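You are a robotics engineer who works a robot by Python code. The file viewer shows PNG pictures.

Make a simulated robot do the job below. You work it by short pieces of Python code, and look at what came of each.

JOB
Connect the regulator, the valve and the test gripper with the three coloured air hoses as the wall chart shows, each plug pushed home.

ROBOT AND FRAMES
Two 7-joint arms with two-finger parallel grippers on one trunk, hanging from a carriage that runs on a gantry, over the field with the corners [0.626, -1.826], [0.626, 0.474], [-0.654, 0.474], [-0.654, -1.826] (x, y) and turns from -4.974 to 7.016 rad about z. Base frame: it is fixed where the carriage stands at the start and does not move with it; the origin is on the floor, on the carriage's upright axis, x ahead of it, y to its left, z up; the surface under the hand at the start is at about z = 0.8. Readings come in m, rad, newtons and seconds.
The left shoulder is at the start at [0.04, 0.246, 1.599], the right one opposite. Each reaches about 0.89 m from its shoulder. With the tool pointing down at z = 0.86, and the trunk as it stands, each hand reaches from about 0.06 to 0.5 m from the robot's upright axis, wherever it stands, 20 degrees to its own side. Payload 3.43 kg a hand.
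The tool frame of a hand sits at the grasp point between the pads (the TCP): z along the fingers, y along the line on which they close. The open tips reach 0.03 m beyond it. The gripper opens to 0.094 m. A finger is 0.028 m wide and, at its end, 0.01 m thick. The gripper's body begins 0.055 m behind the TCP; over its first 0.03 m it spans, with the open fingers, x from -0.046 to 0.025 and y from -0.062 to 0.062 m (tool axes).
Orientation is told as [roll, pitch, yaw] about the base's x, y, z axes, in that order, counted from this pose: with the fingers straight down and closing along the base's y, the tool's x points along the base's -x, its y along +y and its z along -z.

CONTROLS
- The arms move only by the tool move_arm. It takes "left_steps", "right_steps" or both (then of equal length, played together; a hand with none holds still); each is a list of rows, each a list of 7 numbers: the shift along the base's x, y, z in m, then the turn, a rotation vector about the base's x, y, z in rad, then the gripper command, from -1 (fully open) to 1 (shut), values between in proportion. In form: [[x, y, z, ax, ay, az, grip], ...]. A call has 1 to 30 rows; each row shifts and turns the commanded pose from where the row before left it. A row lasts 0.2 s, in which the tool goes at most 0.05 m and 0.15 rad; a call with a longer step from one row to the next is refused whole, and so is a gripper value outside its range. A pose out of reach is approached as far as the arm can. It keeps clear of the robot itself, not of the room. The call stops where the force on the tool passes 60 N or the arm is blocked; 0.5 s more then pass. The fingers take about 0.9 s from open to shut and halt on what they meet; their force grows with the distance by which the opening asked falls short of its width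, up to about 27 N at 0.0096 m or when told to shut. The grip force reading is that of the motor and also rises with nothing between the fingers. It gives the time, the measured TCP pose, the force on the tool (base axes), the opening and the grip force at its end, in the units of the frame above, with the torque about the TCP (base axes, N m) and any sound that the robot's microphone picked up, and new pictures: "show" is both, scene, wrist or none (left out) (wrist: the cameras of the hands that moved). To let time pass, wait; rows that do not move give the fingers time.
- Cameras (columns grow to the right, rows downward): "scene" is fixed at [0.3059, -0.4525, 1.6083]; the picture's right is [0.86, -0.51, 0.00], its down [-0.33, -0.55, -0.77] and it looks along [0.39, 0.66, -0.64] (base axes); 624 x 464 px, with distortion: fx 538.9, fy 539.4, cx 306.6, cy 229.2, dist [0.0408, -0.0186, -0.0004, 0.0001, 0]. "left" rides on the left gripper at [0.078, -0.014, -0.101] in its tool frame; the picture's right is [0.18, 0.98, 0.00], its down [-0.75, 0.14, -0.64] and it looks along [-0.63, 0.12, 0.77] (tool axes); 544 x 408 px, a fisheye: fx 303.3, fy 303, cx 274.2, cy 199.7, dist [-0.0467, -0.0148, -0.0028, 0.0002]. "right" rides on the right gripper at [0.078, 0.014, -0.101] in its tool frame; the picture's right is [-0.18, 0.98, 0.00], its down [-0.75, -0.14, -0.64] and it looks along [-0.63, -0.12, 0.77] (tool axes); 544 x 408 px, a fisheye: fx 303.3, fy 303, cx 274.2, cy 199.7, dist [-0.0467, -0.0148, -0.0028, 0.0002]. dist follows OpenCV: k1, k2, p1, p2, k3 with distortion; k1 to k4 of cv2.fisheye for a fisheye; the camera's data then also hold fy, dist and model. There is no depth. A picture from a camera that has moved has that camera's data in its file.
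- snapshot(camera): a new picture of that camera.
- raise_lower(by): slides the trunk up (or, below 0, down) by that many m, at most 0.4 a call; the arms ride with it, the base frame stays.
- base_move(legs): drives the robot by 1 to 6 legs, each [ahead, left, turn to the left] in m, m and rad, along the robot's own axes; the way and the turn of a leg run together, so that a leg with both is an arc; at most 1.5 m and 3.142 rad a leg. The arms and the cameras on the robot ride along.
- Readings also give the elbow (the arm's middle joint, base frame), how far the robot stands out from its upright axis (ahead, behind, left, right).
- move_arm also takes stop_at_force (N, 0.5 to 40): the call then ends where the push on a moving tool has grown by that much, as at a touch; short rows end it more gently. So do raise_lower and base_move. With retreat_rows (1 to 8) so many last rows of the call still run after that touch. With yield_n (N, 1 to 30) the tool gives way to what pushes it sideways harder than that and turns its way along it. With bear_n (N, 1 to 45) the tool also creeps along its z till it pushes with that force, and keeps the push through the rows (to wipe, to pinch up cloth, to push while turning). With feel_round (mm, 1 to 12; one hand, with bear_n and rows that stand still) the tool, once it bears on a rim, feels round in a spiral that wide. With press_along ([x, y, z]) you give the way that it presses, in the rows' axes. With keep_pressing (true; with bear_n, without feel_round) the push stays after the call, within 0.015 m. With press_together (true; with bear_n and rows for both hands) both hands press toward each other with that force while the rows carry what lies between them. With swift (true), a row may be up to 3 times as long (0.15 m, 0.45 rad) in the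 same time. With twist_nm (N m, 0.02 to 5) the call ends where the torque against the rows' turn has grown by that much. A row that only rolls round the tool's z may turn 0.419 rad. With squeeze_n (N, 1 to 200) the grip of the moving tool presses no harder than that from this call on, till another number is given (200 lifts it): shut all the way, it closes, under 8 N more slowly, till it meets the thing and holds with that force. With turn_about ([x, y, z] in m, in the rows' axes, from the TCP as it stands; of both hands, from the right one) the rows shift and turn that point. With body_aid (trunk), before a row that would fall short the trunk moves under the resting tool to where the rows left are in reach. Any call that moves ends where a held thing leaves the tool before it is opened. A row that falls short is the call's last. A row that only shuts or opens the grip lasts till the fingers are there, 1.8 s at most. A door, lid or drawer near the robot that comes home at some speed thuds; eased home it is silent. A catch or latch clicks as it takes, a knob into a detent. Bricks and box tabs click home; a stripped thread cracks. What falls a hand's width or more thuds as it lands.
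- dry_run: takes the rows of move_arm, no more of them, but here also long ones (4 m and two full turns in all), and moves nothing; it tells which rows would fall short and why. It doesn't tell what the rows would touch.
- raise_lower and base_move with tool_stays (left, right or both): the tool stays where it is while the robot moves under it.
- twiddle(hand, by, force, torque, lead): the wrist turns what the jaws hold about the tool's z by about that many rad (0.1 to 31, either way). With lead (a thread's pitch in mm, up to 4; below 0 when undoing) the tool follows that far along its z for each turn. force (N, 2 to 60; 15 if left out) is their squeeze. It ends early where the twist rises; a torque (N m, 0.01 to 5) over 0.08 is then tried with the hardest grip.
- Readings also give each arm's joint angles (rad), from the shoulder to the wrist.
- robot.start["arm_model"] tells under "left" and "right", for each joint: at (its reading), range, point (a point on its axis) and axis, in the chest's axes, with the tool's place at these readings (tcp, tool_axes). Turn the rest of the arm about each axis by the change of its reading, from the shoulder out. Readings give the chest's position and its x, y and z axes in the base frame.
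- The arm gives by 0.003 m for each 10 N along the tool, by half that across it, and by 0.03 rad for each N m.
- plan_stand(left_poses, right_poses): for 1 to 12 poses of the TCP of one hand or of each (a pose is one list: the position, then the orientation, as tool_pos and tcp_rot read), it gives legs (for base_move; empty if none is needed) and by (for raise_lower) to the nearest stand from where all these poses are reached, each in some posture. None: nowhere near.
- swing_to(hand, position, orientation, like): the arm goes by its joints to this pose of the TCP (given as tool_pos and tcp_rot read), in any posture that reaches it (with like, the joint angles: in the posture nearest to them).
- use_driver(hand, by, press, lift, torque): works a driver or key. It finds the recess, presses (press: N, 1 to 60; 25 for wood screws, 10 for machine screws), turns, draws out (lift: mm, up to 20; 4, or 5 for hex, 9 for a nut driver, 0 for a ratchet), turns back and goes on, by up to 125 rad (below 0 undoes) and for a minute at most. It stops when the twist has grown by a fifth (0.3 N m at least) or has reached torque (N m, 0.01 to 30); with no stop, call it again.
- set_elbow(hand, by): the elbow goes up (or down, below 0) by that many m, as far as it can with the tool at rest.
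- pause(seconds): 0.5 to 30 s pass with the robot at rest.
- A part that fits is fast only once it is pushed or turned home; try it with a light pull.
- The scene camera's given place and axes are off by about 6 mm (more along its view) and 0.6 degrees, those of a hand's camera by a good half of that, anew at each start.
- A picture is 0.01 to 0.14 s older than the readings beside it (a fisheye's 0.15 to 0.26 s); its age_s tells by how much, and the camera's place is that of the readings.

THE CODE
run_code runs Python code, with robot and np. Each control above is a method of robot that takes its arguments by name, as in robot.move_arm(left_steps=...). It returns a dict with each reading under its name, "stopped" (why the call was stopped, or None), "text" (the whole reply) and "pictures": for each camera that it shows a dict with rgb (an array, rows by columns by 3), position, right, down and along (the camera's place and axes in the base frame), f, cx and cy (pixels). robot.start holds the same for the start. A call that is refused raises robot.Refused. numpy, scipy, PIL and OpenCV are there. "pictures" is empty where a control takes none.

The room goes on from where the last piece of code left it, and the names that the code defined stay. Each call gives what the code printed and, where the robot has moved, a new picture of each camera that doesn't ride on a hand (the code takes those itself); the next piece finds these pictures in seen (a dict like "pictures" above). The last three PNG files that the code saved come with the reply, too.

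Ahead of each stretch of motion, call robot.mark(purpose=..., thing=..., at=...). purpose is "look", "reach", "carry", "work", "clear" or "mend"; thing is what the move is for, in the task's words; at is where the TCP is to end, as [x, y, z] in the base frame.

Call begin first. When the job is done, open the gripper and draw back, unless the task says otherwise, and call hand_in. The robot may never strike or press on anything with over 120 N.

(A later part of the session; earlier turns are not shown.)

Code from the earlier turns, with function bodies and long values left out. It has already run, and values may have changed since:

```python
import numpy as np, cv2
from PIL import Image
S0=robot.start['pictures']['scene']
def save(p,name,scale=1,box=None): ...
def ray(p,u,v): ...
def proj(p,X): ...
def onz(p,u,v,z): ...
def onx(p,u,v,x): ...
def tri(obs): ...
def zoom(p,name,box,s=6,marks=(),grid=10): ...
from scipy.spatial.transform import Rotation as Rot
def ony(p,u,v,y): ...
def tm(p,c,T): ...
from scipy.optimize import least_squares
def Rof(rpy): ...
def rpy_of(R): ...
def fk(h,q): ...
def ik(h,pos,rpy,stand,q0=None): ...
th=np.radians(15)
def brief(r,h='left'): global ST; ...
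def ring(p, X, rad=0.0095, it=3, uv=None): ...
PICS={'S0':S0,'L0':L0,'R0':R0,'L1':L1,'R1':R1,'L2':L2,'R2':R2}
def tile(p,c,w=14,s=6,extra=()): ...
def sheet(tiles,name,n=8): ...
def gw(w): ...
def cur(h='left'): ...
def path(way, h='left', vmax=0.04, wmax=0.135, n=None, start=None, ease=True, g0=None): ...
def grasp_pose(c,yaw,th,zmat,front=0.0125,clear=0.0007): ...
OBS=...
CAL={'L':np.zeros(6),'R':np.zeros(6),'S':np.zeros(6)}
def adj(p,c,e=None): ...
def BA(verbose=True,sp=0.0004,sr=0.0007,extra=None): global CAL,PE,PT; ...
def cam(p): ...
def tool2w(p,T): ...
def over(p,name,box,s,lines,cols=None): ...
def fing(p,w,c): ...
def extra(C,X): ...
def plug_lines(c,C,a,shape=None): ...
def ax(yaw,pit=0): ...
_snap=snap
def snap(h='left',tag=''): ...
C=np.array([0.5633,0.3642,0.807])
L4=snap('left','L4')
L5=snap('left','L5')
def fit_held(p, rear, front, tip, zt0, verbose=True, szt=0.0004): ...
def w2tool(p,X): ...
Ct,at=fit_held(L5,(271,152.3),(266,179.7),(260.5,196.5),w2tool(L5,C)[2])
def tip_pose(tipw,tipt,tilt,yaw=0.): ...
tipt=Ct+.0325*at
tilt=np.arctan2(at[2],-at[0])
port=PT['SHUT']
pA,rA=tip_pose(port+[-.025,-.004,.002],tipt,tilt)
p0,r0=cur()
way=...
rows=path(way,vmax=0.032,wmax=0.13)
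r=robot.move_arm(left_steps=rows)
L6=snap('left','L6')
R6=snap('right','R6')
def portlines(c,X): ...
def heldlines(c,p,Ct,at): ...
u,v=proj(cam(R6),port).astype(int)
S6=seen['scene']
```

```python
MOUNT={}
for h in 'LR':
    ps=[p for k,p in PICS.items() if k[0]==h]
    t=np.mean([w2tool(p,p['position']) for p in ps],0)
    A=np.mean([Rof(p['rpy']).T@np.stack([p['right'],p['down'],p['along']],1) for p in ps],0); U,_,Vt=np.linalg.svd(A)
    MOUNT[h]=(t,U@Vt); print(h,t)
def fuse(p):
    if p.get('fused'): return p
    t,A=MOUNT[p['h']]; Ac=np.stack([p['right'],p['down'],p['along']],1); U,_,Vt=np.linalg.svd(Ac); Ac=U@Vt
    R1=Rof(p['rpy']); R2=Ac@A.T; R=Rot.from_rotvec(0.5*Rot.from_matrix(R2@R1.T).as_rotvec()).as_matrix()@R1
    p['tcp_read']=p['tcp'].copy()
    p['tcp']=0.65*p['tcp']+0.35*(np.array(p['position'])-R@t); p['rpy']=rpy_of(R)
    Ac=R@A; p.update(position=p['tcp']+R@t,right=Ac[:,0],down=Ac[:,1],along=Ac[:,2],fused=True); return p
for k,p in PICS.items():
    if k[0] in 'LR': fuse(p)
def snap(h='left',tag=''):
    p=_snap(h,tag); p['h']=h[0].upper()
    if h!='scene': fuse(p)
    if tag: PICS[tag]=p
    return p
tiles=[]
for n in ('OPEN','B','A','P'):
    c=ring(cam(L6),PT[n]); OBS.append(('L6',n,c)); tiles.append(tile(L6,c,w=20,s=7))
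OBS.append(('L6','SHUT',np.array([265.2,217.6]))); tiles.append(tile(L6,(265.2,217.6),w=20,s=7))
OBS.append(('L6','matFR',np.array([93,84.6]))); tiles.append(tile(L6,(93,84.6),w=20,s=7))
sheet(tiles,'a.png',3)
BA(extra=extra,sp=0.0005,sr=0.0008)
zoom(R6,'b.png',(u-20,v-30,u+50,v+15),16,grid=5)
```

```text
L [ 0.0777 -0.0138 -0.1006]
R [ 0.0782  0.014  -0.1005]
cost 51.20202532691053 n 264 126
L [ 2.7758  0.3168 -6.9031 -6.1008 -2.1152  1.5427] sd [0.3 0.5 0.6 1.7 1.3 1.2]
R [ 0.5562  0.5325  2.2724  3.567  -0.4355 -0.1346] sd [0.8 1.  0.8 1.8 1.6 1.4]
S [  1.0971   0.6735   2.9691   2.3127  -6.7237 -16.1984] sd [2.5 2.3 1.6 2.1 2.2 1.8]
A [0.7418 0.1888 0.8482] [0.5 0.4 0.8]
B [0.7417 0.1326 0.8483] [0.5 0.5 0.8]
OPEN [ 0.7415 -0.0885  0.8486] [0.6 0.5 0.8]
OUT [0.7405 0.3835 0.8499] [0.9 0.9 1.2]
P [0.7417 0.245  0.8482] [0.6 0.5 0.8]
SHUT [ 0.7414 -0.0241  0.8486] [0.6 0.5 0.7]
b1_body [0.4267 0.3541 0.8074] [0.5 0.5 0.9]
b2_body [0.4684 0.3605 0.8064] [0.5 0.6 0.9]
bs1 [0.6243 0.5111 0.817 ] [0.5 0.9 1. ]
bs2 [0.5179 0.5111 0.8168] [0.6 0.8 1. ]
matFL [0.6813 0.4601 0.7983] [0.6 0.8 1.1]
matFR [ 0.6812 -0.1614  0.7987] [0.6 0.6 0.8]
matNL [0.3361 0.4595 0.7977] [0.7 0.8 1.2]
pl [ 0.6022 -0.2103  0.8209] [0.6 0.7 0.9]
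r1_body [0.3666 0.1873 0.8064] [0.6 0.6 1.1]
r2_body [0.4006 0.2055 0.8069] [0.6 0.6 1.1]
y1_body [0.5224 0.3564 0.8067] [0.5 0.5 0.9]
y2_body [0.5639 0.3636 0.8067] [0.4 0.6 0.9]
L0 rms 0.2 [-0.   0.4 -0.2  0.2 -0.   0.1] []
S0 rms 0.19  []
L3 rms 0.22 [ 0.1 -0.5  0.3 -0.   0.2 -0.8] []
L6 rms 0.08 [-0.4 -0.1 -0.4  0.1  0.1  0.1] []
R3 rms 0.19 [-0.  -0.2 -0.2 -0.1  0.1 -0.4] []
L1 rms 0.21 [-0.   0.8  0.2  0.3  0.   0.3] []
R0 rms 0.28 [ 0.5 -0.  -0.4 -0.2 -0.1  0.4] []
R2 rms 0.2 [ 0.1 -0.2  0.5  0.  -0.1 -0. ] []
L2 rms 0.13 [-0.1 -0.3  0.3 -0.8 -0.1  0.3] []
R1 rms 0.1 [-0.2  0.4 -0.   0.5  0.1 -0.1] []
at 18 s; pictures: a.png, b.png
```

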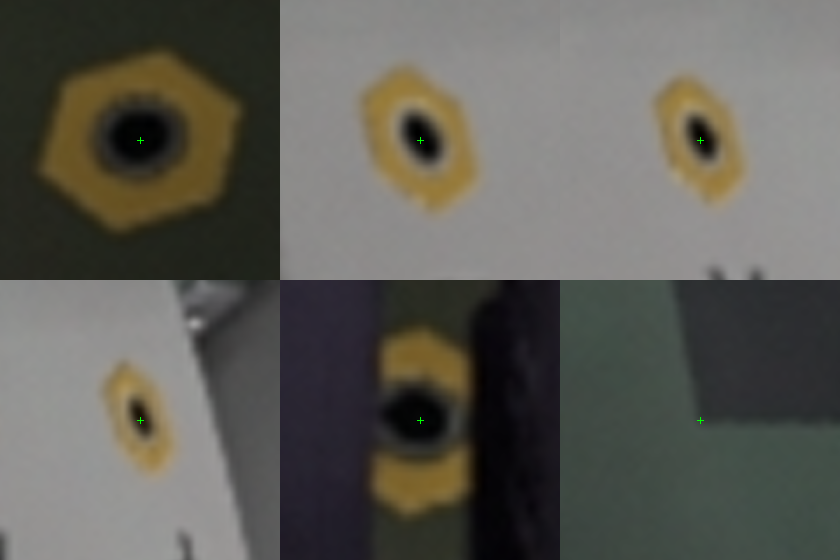

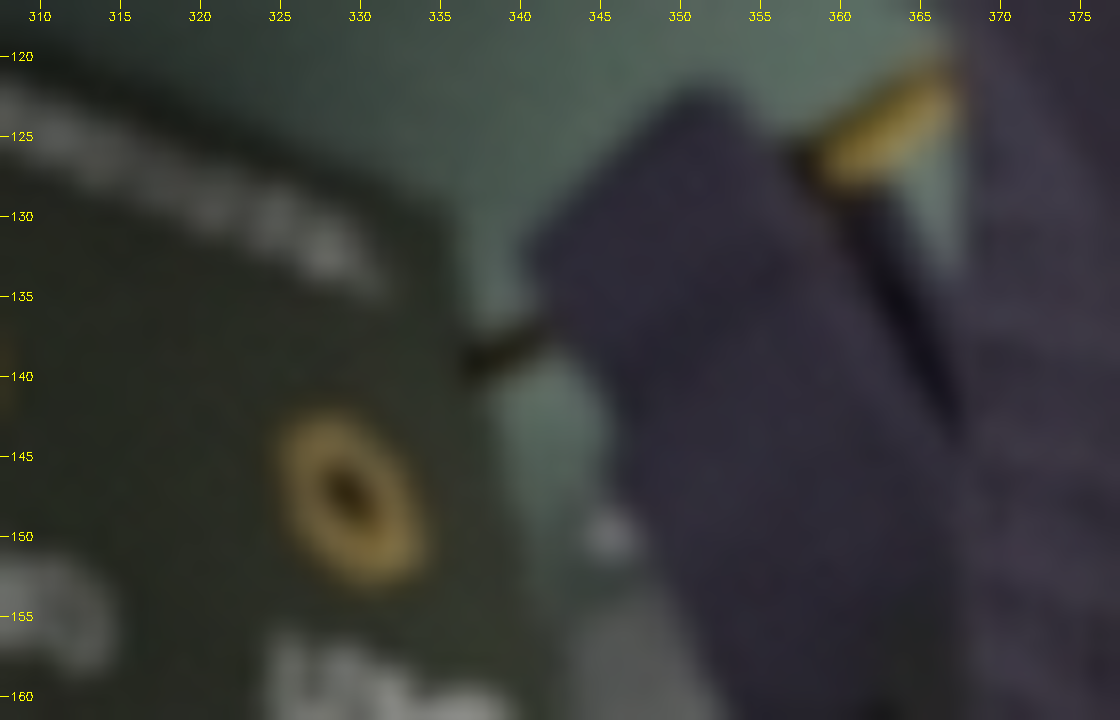

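```python
def full(tag):
    p=PICS[tag]; q=adj(p,CAL[tag[0]],PE.get(tag))
    if tag in PE:
        q['tcp']=p['tcp']+PE[tag][:3]; q['rpy']=rpy_of(Rot.from_rotvec(PE[tag][3:]).as_matrix()@Rof(p['rpy']))
    return q
Cz=np.array([PT['y2_body'][0],PT['y2_body'][1],0.807])
print(w2tool(L5,Cz),w2tool(L4,Cz))
Ct,at=fit_held(L5,(271,152.3),(266,179.7),(261,196.5),0.0275)
F6=full('L6'); tipt=Ct+.0325*at
tipw=tool2w(F6,tipt)[0]; print('tip',tipw,'port-tip',PT['SHUT']-tipw,'axis',Rof(F6['rpy'])@at)
over(L6,'a.png',(220,110,310,250),8,heldlines(F6,F6,Ct,at)+portlines(F6,PT['SHUT']))
over(R6,'b.png',(u-20,v-30,u+50,v+15),16,heldlines(full('R3'),F6,Ct,at)+portlines(full('R3'),PT['SHUT']))
u2,v2=proj(cam(S0),tipw).astype(int)
over(S6,'c.png',(u2-40,v2-35,u2+40,v2+30),12,heldlines(cam(S0),F6,Ct,at)+portlines(cam(S0),PT['SHUT']));
```

```text
[ 0.0001 -0.0001  0.0268] [-0.0003 -0.0004  0.028 ]
Ct [-0.001   0.0006  0.0275] tilt 14.1 res [ 0.5  0.3 -0.8 -0.7 -1.2  0.2 -0.1  1.3] tip [-0.0325  0.0006  0.0354]
tip [ 0.714  -0.0314  0.8492] port-tip [ 0.0274  0.0072 -0.0006] axis [ 1.     -0.001   0.0083]
at 18 s; pictures: a.png, b.png, c.png
```

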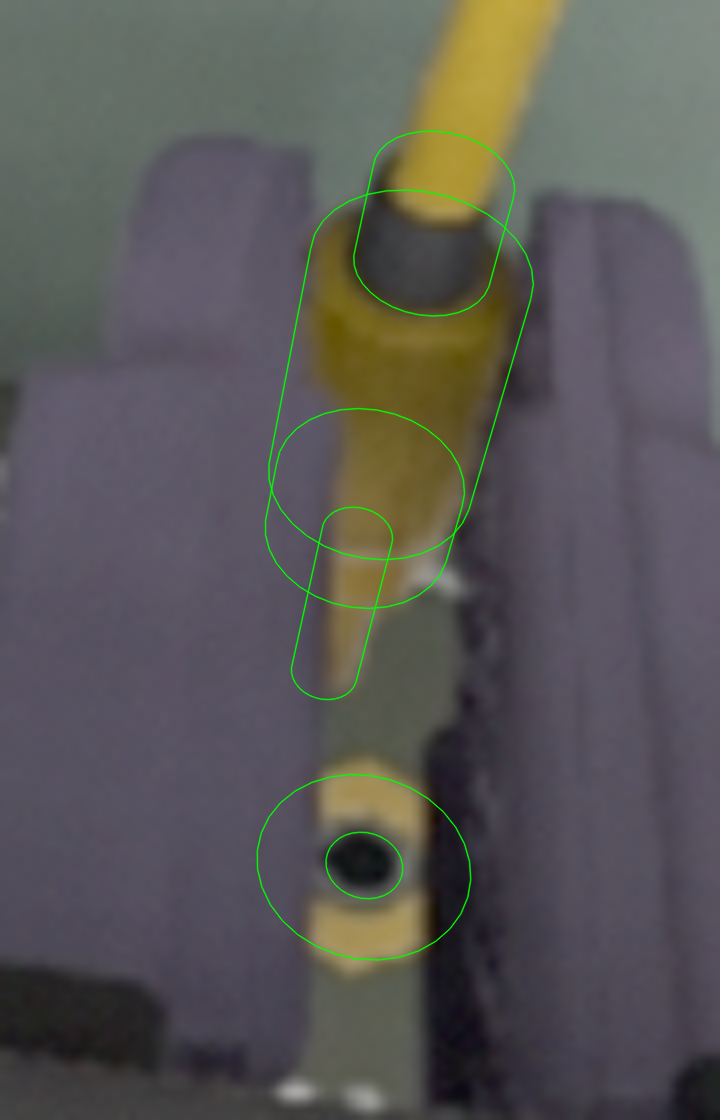

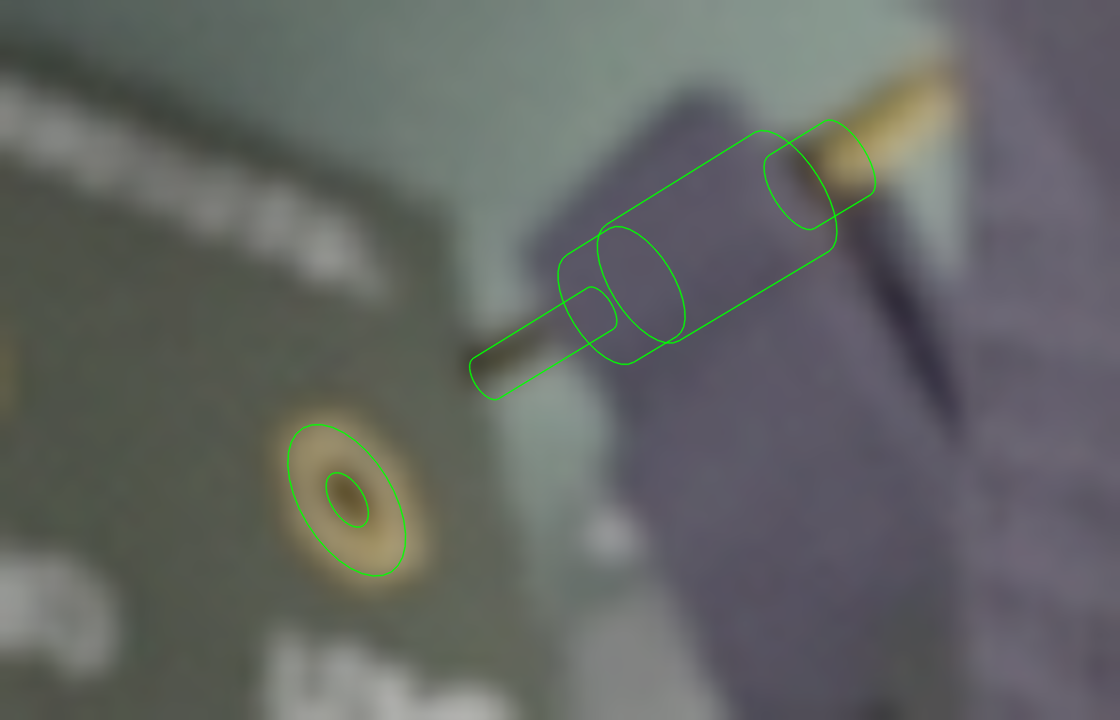

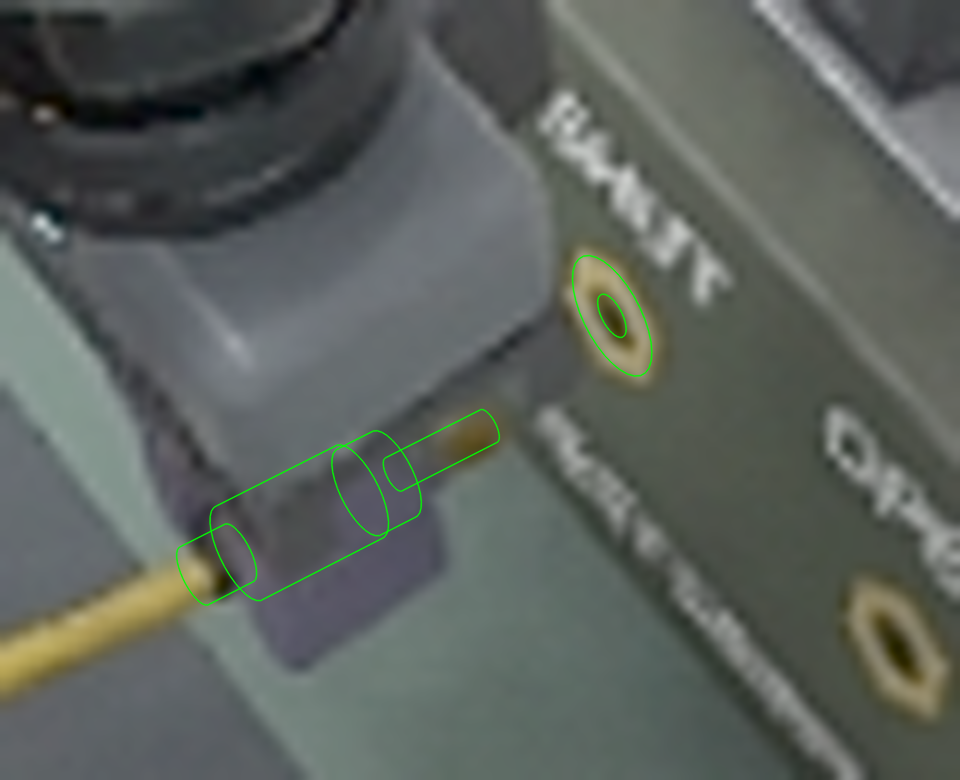

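```python
def rel(d,n,g,rv=(0,0,0)):
    w=np.ones(n)
    if n>=3: w[-1]=.5; w[0]=.8
    w/=w.sum()
    return [[*(np.array(d)*k).tolist(),*(np.array(rv)*k).tolist(),g] for k in w]
r=robot.move_arm(left_steps=[[0.009,0.0045,-0.0003,0,0,0,1],[0.009,0.0024,-0.0001,0,0,0,1],[0.0055,0.0003,0,0,0,0,1]]); brief(r)
L7=snap('left','L7'); R7=snap('right','R7')
def locate(tag,ports,manual=()):
    # refine this picture's pose from known ports (translation only, weak prior)
    p=PICS[tag]; ob=[(n,ring(cam(p),PT[n])) for n in ports]+list(manual)
    X=np.array([PT[n] for n,_ in ob]); uv=np.array([c for _,c in ob])
    f=lambda e:np.r_[((np.atleast_2d(proj(adj(p,CAL['L'],e),X))-uv)/0.3).ravel(),e[:3]/0.0005,e[3:]/0.0008]
    s=least_squares(f,np.zeros(6),x_scale=.001); PE[tag]=s.x
    print(tag,'pose corr',(s.x*1000).round(1),'res px',(s.fun[:-6]*.3).round(1))
    for n,c in ob: OBS.append((tag,n,np.array(c)))
    return full(tag)
F7=locate('L7',['OPEN','B','A'])
tipw=tool2w(F7,tipt)[0]; print('port-tip',PT['SHUT']-tipw,'axis',Rof(F7['rpy'])@at)
over(L7,'a.png',(230,120,300,230),10,heldlines(F7,F7,Ct,at)+portlines(F7,PT['SHUT']))
b=over(R7,None,(u-20,v-30,u+40,v+15),12,heldlines(full('R3'),F7,Ct,at)[3:]+portlines(full('R3'),PT['SHUT'])[:1])
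b0=over(R7,None,(u-20,v-30,u+40,v+15),12,[]); Image.fromarray(np.hstack([b,b0])).save('b.png')
```

```text
t 19.5 stop None pos [0.697, -0.0248, 0.8742] rot [-0.005, -0.255, 0.0] F [-0.3, -0.3, -0.4] T [-0.01, 0.01, 0.0] w 0.0128 g 27.1
   | left joints allow a turn about the tool's z of: [6.109, -1.047]
L7 pose corr [ 0.2 -0.2 -0.1  0.1 -0.  -0.2] res px [ 0.  -0.  -0.   0.1 -0.1 -0. ]
port-tip [ 0.004   0.0001 -0.0001] axis [ 1.     -0.0005  0.0086]
at 20 s; pictures: scene, a.png, b.png
```

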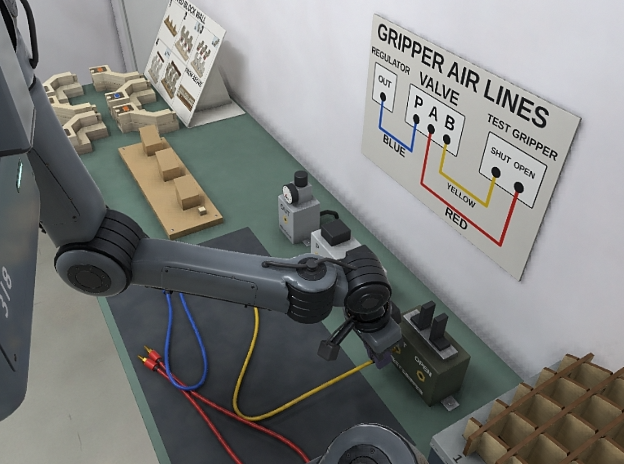

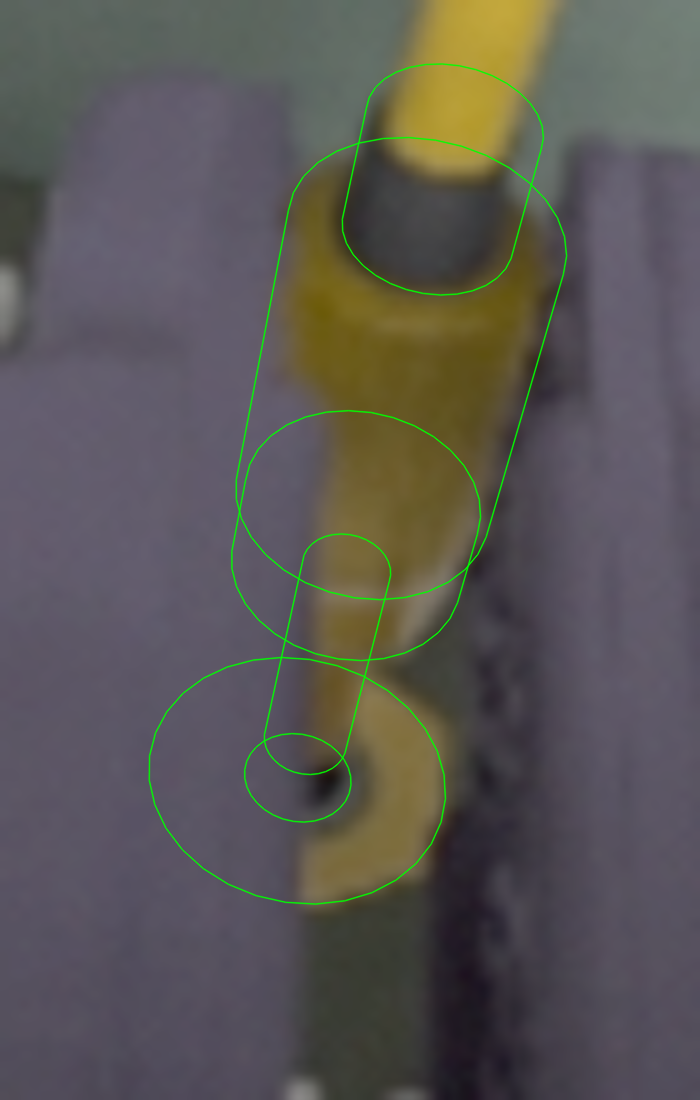

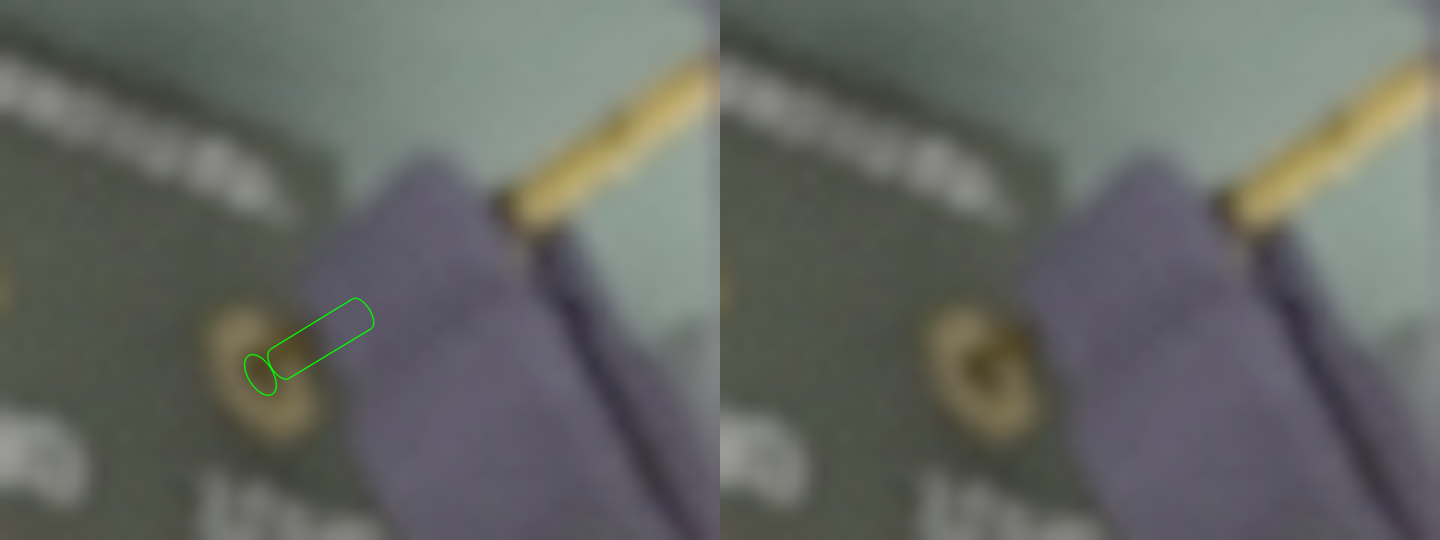

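```python
x_face=F7['tcp'][0]+0.004; print('tcp x at face',x_face,'home about',x_face+0.0165)
robot.mark(purpose='work',thing='push yellow plug home in SHUT',at=[x_face+0.0165,-0.0248,0.8745])
r=robot.move_arm(left_steps=[[0.003,0,0,0,0,0,1]]*4+[[0.002,0,0,0,0,0,1]]*6,stop_at_force=12); brief(r)
L8=snap('left','L8'); R8=snap('right','R8')
F8=locate('L8',['OPEN','B','A']); print('port-tip',PT['SHUT']-tool2w(F8,tipt)[0])
over(L8,'a.png',(230,120,300,230),10,heldlines(F8,F8,Ct,at)+portlines(F8,PT['SHUT']))
over(R8,'b.png',(u-20,v-30,u+40,v+15),12,[]);
```

```text
tcp x at face 0.7009777392430367 home about 0.7174777392430367
t 21.7 stop stopped in row 8 (left hand): the force on the tool changed by as much as was asked; the commanded pose now lies on the row's line, as far along as the tool got pos [0.7108, -0.0229, 0.8757] rot [-0.002, -0.253, 0.0] F [-3.4, -0.3, 0.6] T [-0.01, 0.05, -0.01] w 0.0128 g 27.5
   | left joints allow a turn about the tool's z of: [6.109, -0.873]
   | stopped in row 8 (left hand): the force on the tool changed by as much as was asked; the commanded pose now lies on the row's line, as far along as the tool got
L8 pose corr [-0.1 -1.2 -0.7 -0.6  0.1 -0.1] res px [-0.2  0.  -0.1 -0.1 -0.1 -0.1]
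port-tip [-0.0092 -0.0003 -0.0005]
at 22 s; pictures: scene, a.png, b.png
```

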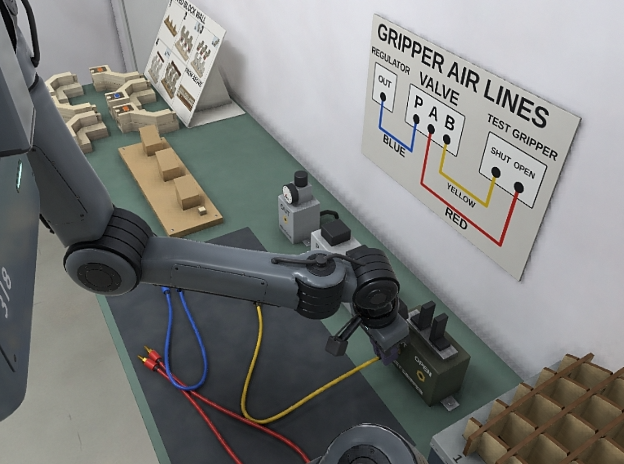

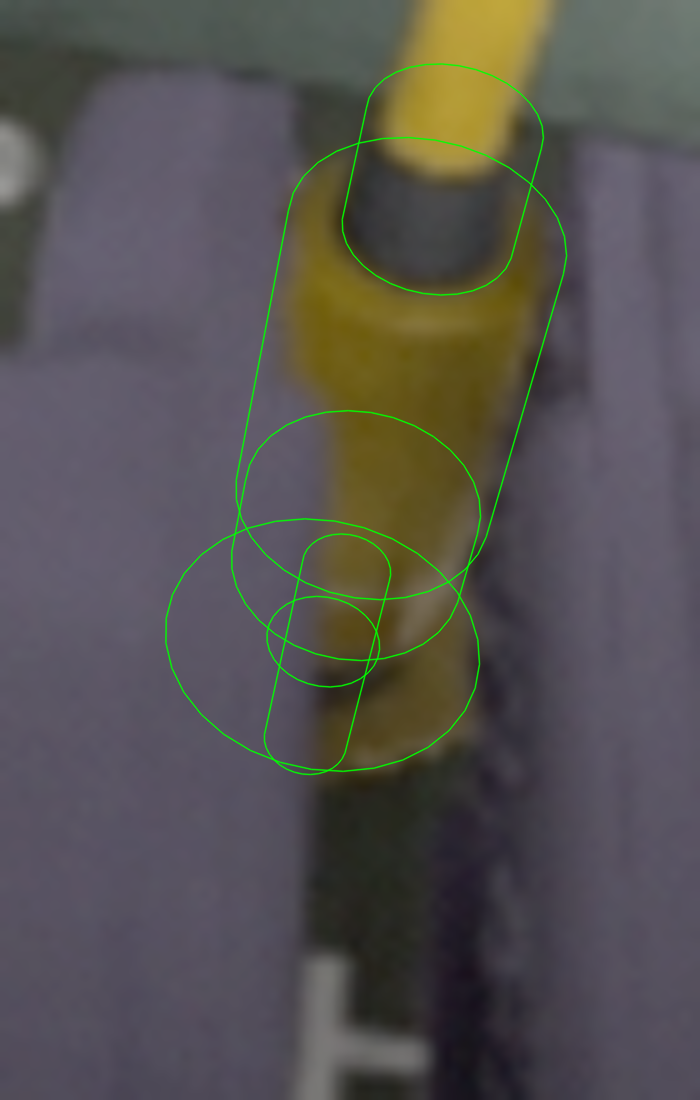

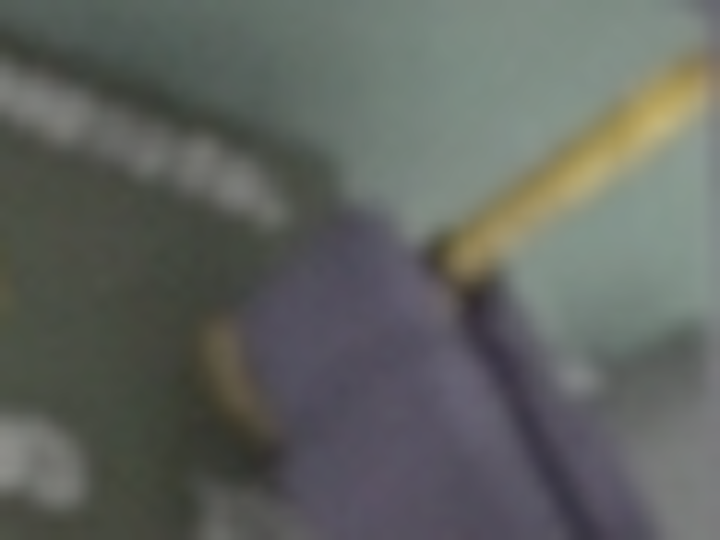

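```python
r=robot.move_arm(left_steps=[[0.002,0,0,0,0,0,1]]*4+[[0.0015,0,0,0,0,0,1]]*4,stop_at_force=28); brief(r)
L9=snap('left','L9'); R9=snap('right','R9')
F9=locate('L9',['OPEN','B','A']); print('port-tip',PT['SHUT']-tool2w(F9,tipt)[0])
over(L9,'a.png',(230,120,300,230),10,heldlines(F9,F9,Ct,at)+portlines(F9,PT['SHUT']))
over(R9,'b.png',(u-20,v-30,u+40,v+15),12,[]);
```

```text
t 23.8 stop None pos [0.7165, -0.0231, 0.8735] rot [-0.001, -0.233, -0.002] F [-18.1, 0.7, 7.1] T [-0.03, 0.33, 0.04] w 0.0128 g 27.0
   | left joints allow a turn about the tool's z of: [5.934, -0.873]
   | heard: snap
L9 pose corr [-0.4 -0.9 -0.1 -0.3  0.   0.1] res px [-0.2  0.   0.  -0.  -0.  -0.1]
port-tip [-0.0146 -0.0002  0.0014]
at 24 s; pictures: scene, a.png, b.png
```

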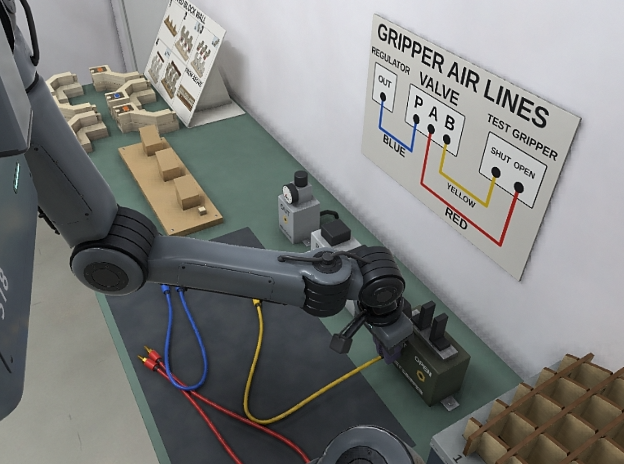

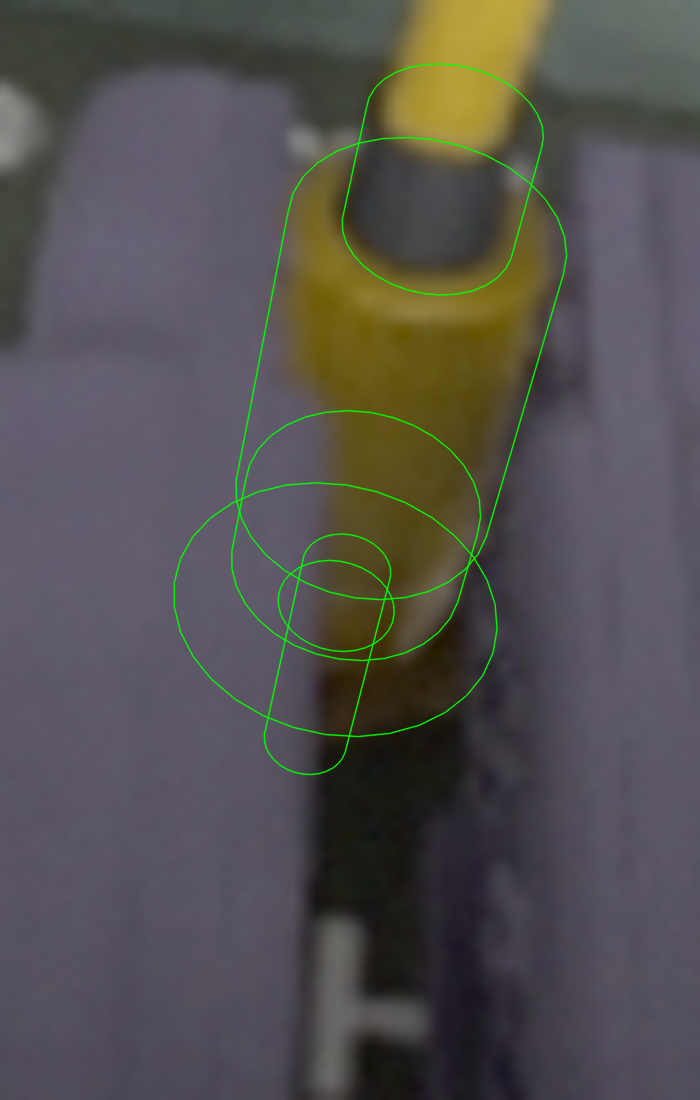

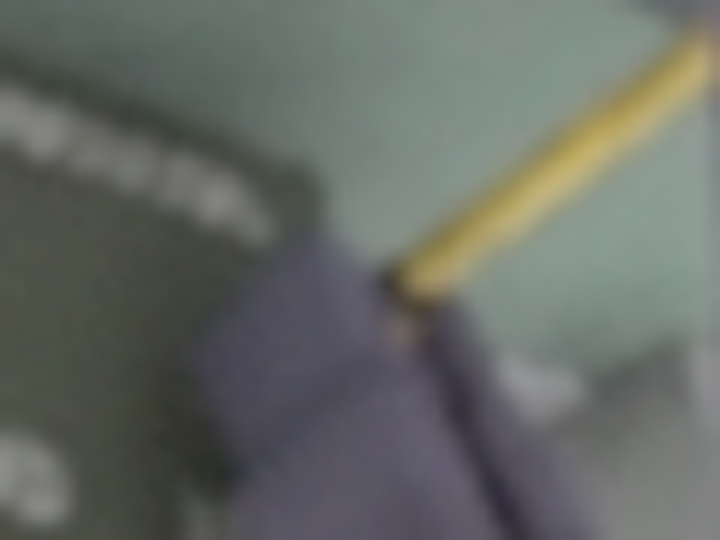

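```python
r=robot.move_arm(left_steps=[[0.0015,0,0.0006,0,0,0,1]]*2+[[0,0,0,0,0,0,1]]*2); brief(r)
L10=snap('left','L10')
F10=locate('L10',['OPEN','B','A']); print('port-tip',PT['SHUT']-tool2w(F10,tipt)[0])
a=over(L9,None,(240,120,300,230),9,[]); b=over(L10,None,(240,120,300,230),9,[]); Image.fromarray(np.hstack([a,b])).save('a.png')
```

```text
t 24.8 stop None pos [0.7167, -0.0231, 0.8736] rot [-0.001, -0.232, -0.003] F [-21.8, -0.9, 8.3] T [-0.02, 0.39, -0.01] w 0.0128 g 27.0
   | left joints allow a turn about the tool's z of: [5.934, -0.873]
L10 pose corr [-0.3 -1.1  0.1 -0.1  0.  -0.2] res px [-0.2 -0.1 -0.  -0.  -0.  -0. ]
port-tip [-0.0147 -0.0003  0.0013]
at 25 s; pictures: scene, a.png
```

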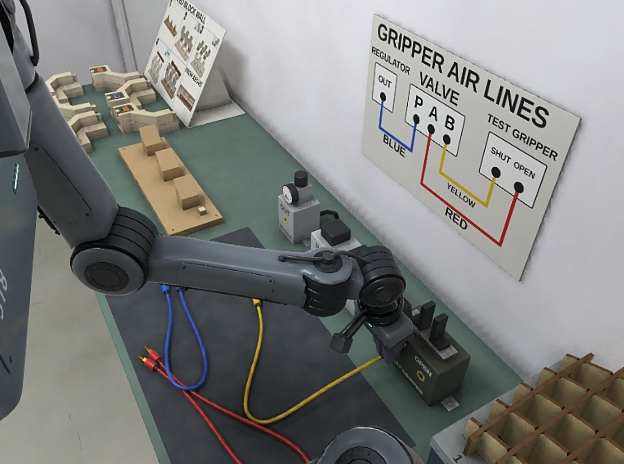

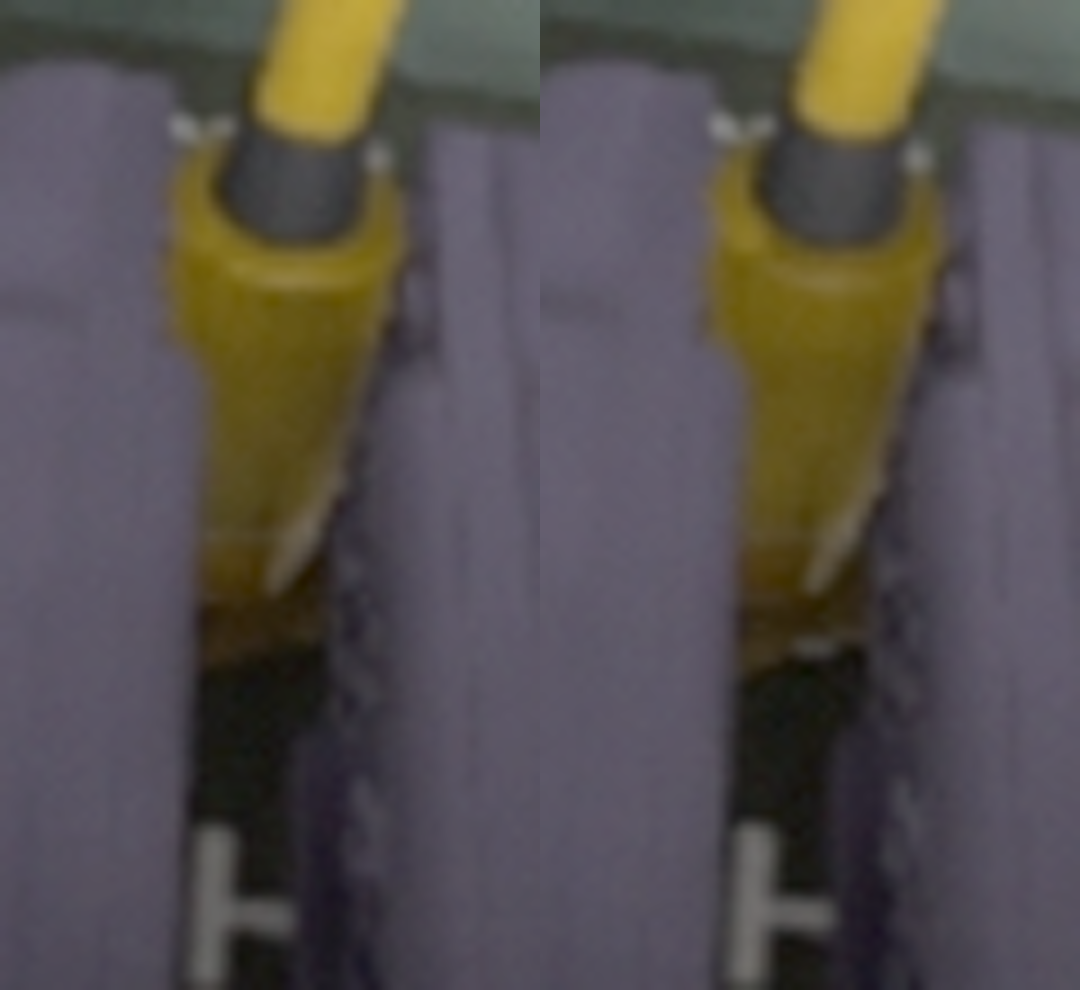

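```python
r=robot.move_arm(left_steps=[[-0.006,0,-0.0006,0,0,0,1]]*2+[[-0.003,0,0,0,0,0,1]]+[[0,0,0,0,0,0,1]]*2); brief(r)
L11=snap('left','L11')
F11=locate('L11',['OPEN','B','A']); print('port-tip',PT['SHUT']-tool2w(F11,tipt)[0])
a=over(L10,None,(240,120,300,230),9,[]); b=over(L11,None,(240,120,300,230),9,[]); Image.fromarray(np.hstack([a,b])).save('a.png')
R11=snap('right','R11'); save(R11,'r.png',2)
```

```text
t 25.9 stop None pos [0.7161, -0.0229, 0.8731] rot [-0.008, -0.253, -0.002] F [3.1, -2.5, -3.0] T [-0.02, 0.2, -0.08] w 0.0128 g 27.0
   | left joints allow a turn about the tool's z of: [6.109, -0.873]
L11 pose corr [-0.6 -0.5  0.2  0.   0.   0.1] res px [-0.2 -0.1  0.  -0.   0.1  0. ]
port-tip [-0.0145 -0.0004  0.0008]
at 26 s; pictures: scene, a.png, r.png
```

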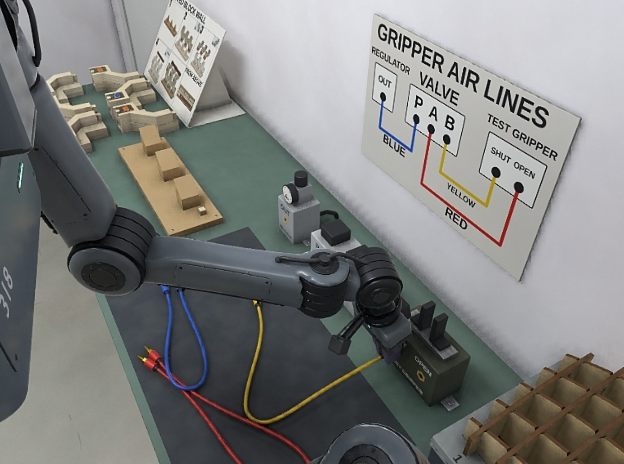

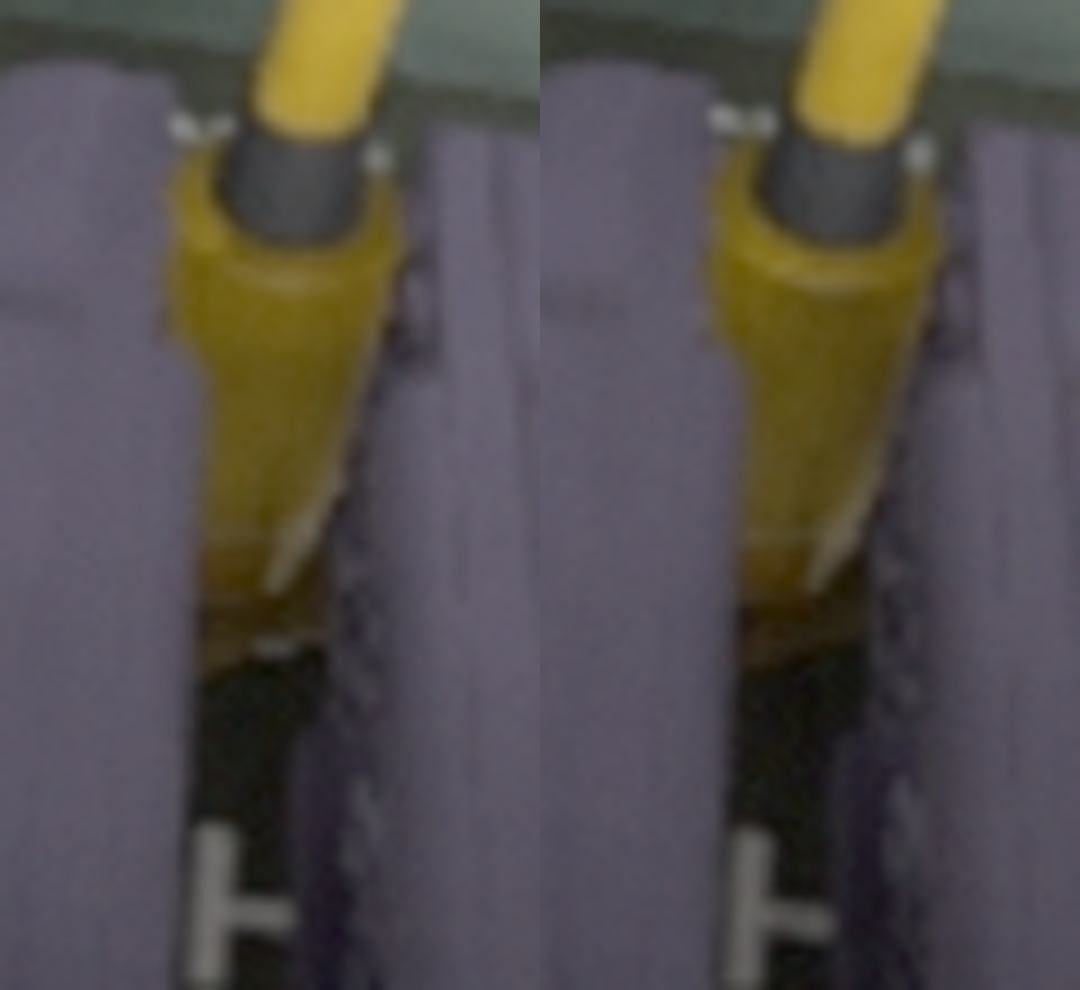

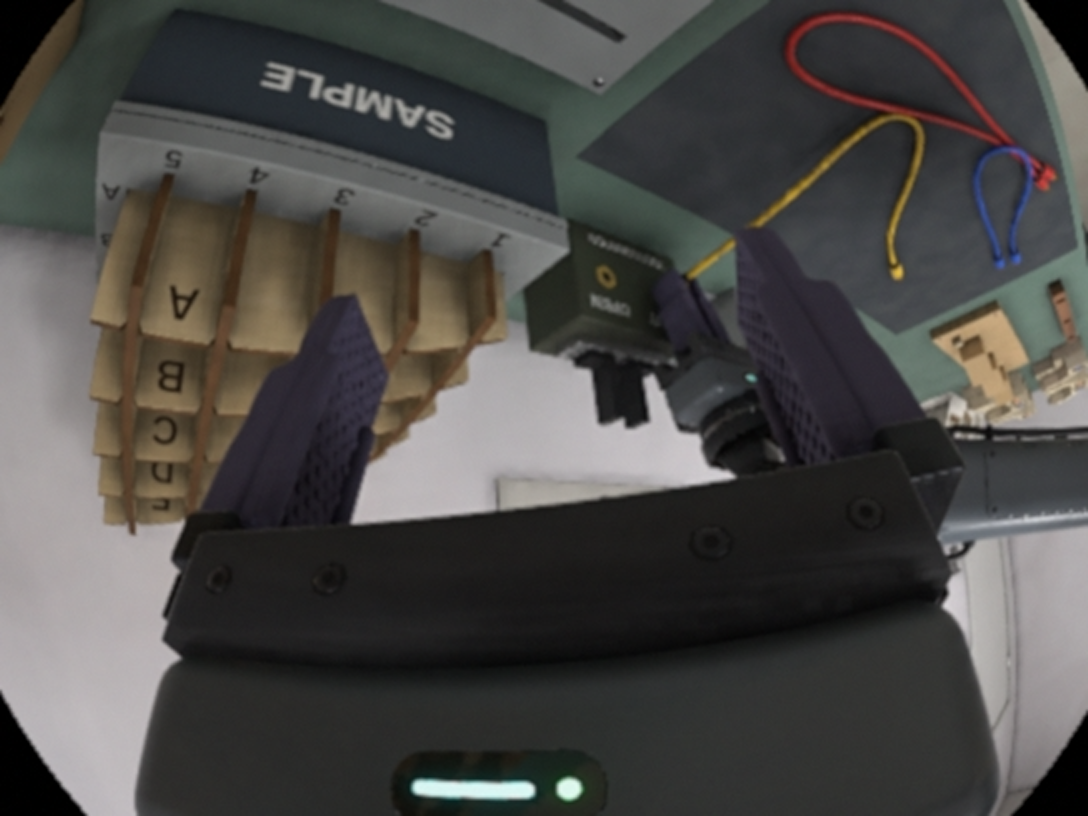

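```python
S11=seen['scene']; S11['h']='S'
zoom(R11,'a.png',(425,90,485,150),14,grid=5)
zoom(S11,'b.png',(130,275,290,400),8)
cR=cam(R11)
print(onz(cR,448.3,135.8,0.807),onz(cR,446.5,129,0.805),onz(cR,446,120,0.804),onz(cam(S11),257,303,0.807),onz(cam(S11),260,315,0.804))
```

```text
[0.5953 0.2428 0.807 ] [0.5861 0.2111 0.805 ] [0.571  0.1741 0.804 ] [0.5914 0.2237 0.807 ] [0.5839 0.1952 0.804 ]
at 26 s; pictures: a.png, b.png
```

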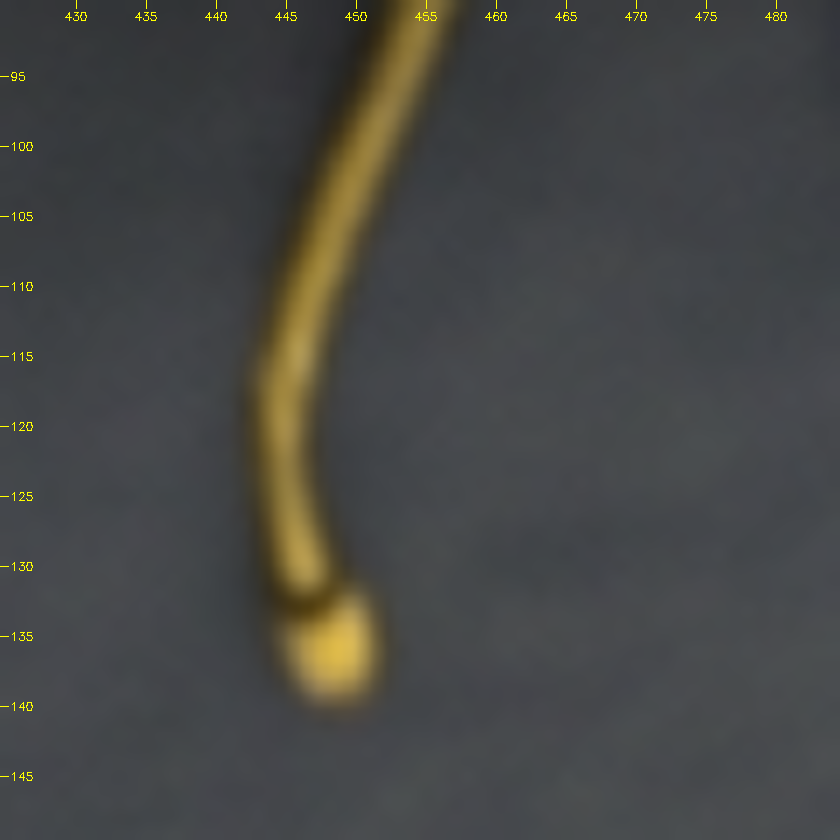

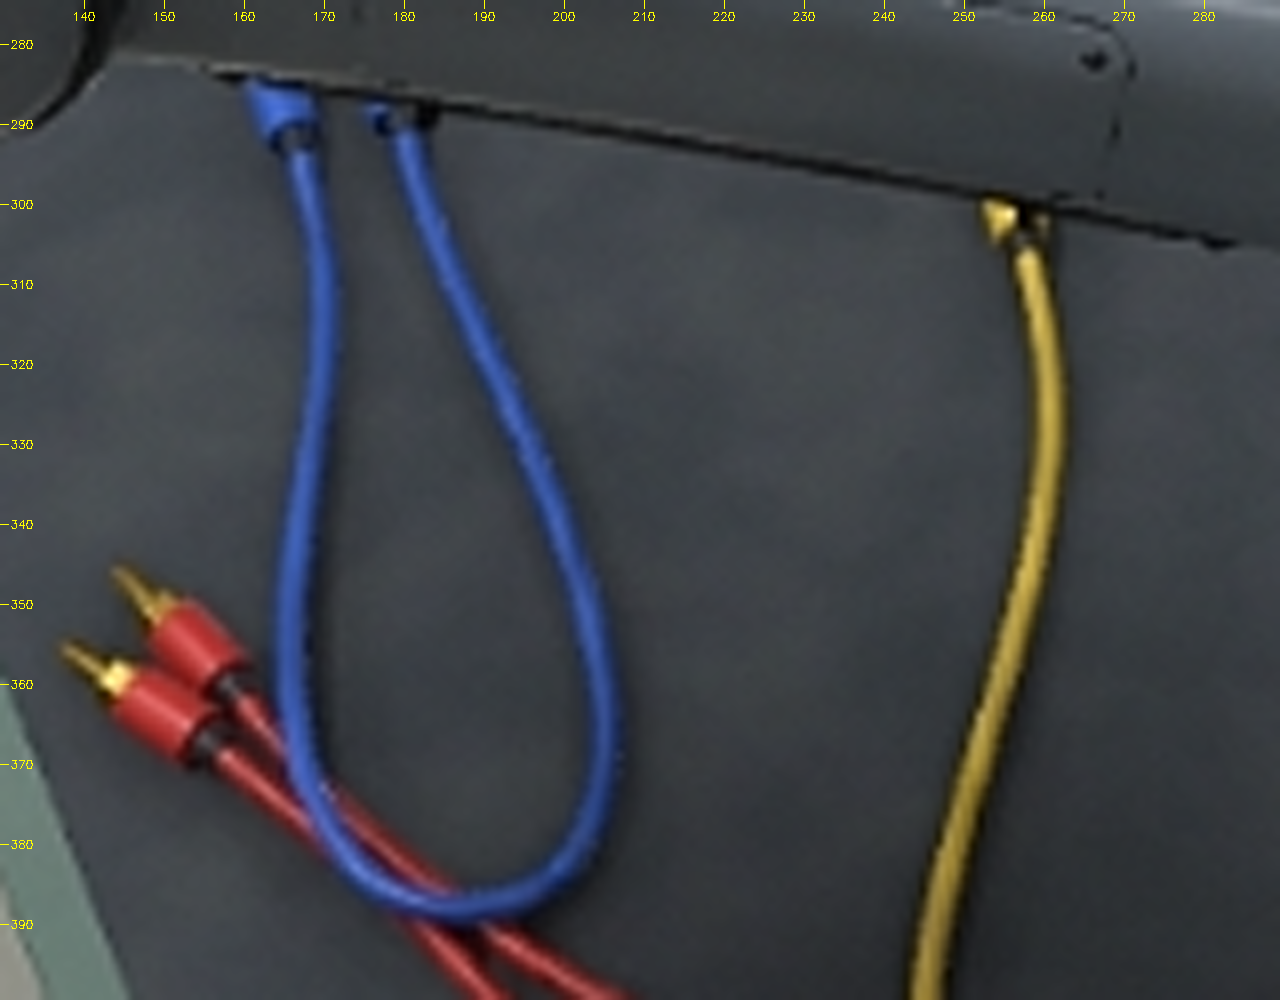

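```python
def release(h='left'):
    return [[0.002,0,0,0,0,0,1],[0,0,0,0,0,0,gw(0.030)]]
gp,gr=grasp_pose([0.594,0.238],1.40,th,0.800); zt=Rof(gr)[:,2]
p0,r0=cur(); p0=p0+[-0.001,0,0]
robot.mark(purpose='clear',thing='yellow plug in SHUT',at=(p0+[-0.014,0,0.045]).tolist())
r=robot.move_arm(left_steps=release()); brief(r)
p0,r0=cur()
way=[(p0+[-0.012,0,0.035],r0,gw(.030)),([0.655,0.07,0.935],[0,-th,0.55],gw(.032)),(gp-0.07*zt,gr,gw(.034))]
rows=path(way); print(len(rows),robot.dry_run(left_steps=rows)['text'])
robot.mark(purpose='reach',thing='second yellow hose plug',at=gp.tolist())
r=robot.move_arm(left_steps=rows); brief(r); print(r['left_joint angles'])
L12=snap('left','L12'); R12=snap('right','R12'); S12=snap('scene')
save(L12,'l.png',2)
a=over(S12,None,(360,325,430,385),9,[]); b=over(R12,None,(300,115,370,175),9,[]); Image.fromarray(np.hstack([a,b])).save('a.png')
zoom(L12,'b.png',(220,60,320,160),10)
```

```text
t 26.8 stop None pos [0.716, -0.023, 0.8742] rot [-0.008, -0.253, -0.002] F [-0.3, 0.4, -0.5] T [0.04, -0.01, -0.01] w 0.0296 g 0.0
   | left joints allow a turn about the tool's z of: [6.109, -0.873]
14 every row is in reach
t 30.1 stop None pos [0.5888, 0.2122, 0.9017] rot [0.004, -0.259, 1.405] F [0.0, -0.3, -0.5] T [0.01, 0.01, 0.01] w 0.0337 g 0.1
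   | left joints allow a turn about the tool's z of: [5.76, -2.269]
[-0.175, 0.358, -0.339, 1.772, 1.0, -1.614, 1.004]
at 30 s; pictures: scene, l.png, a.png, b.png
```

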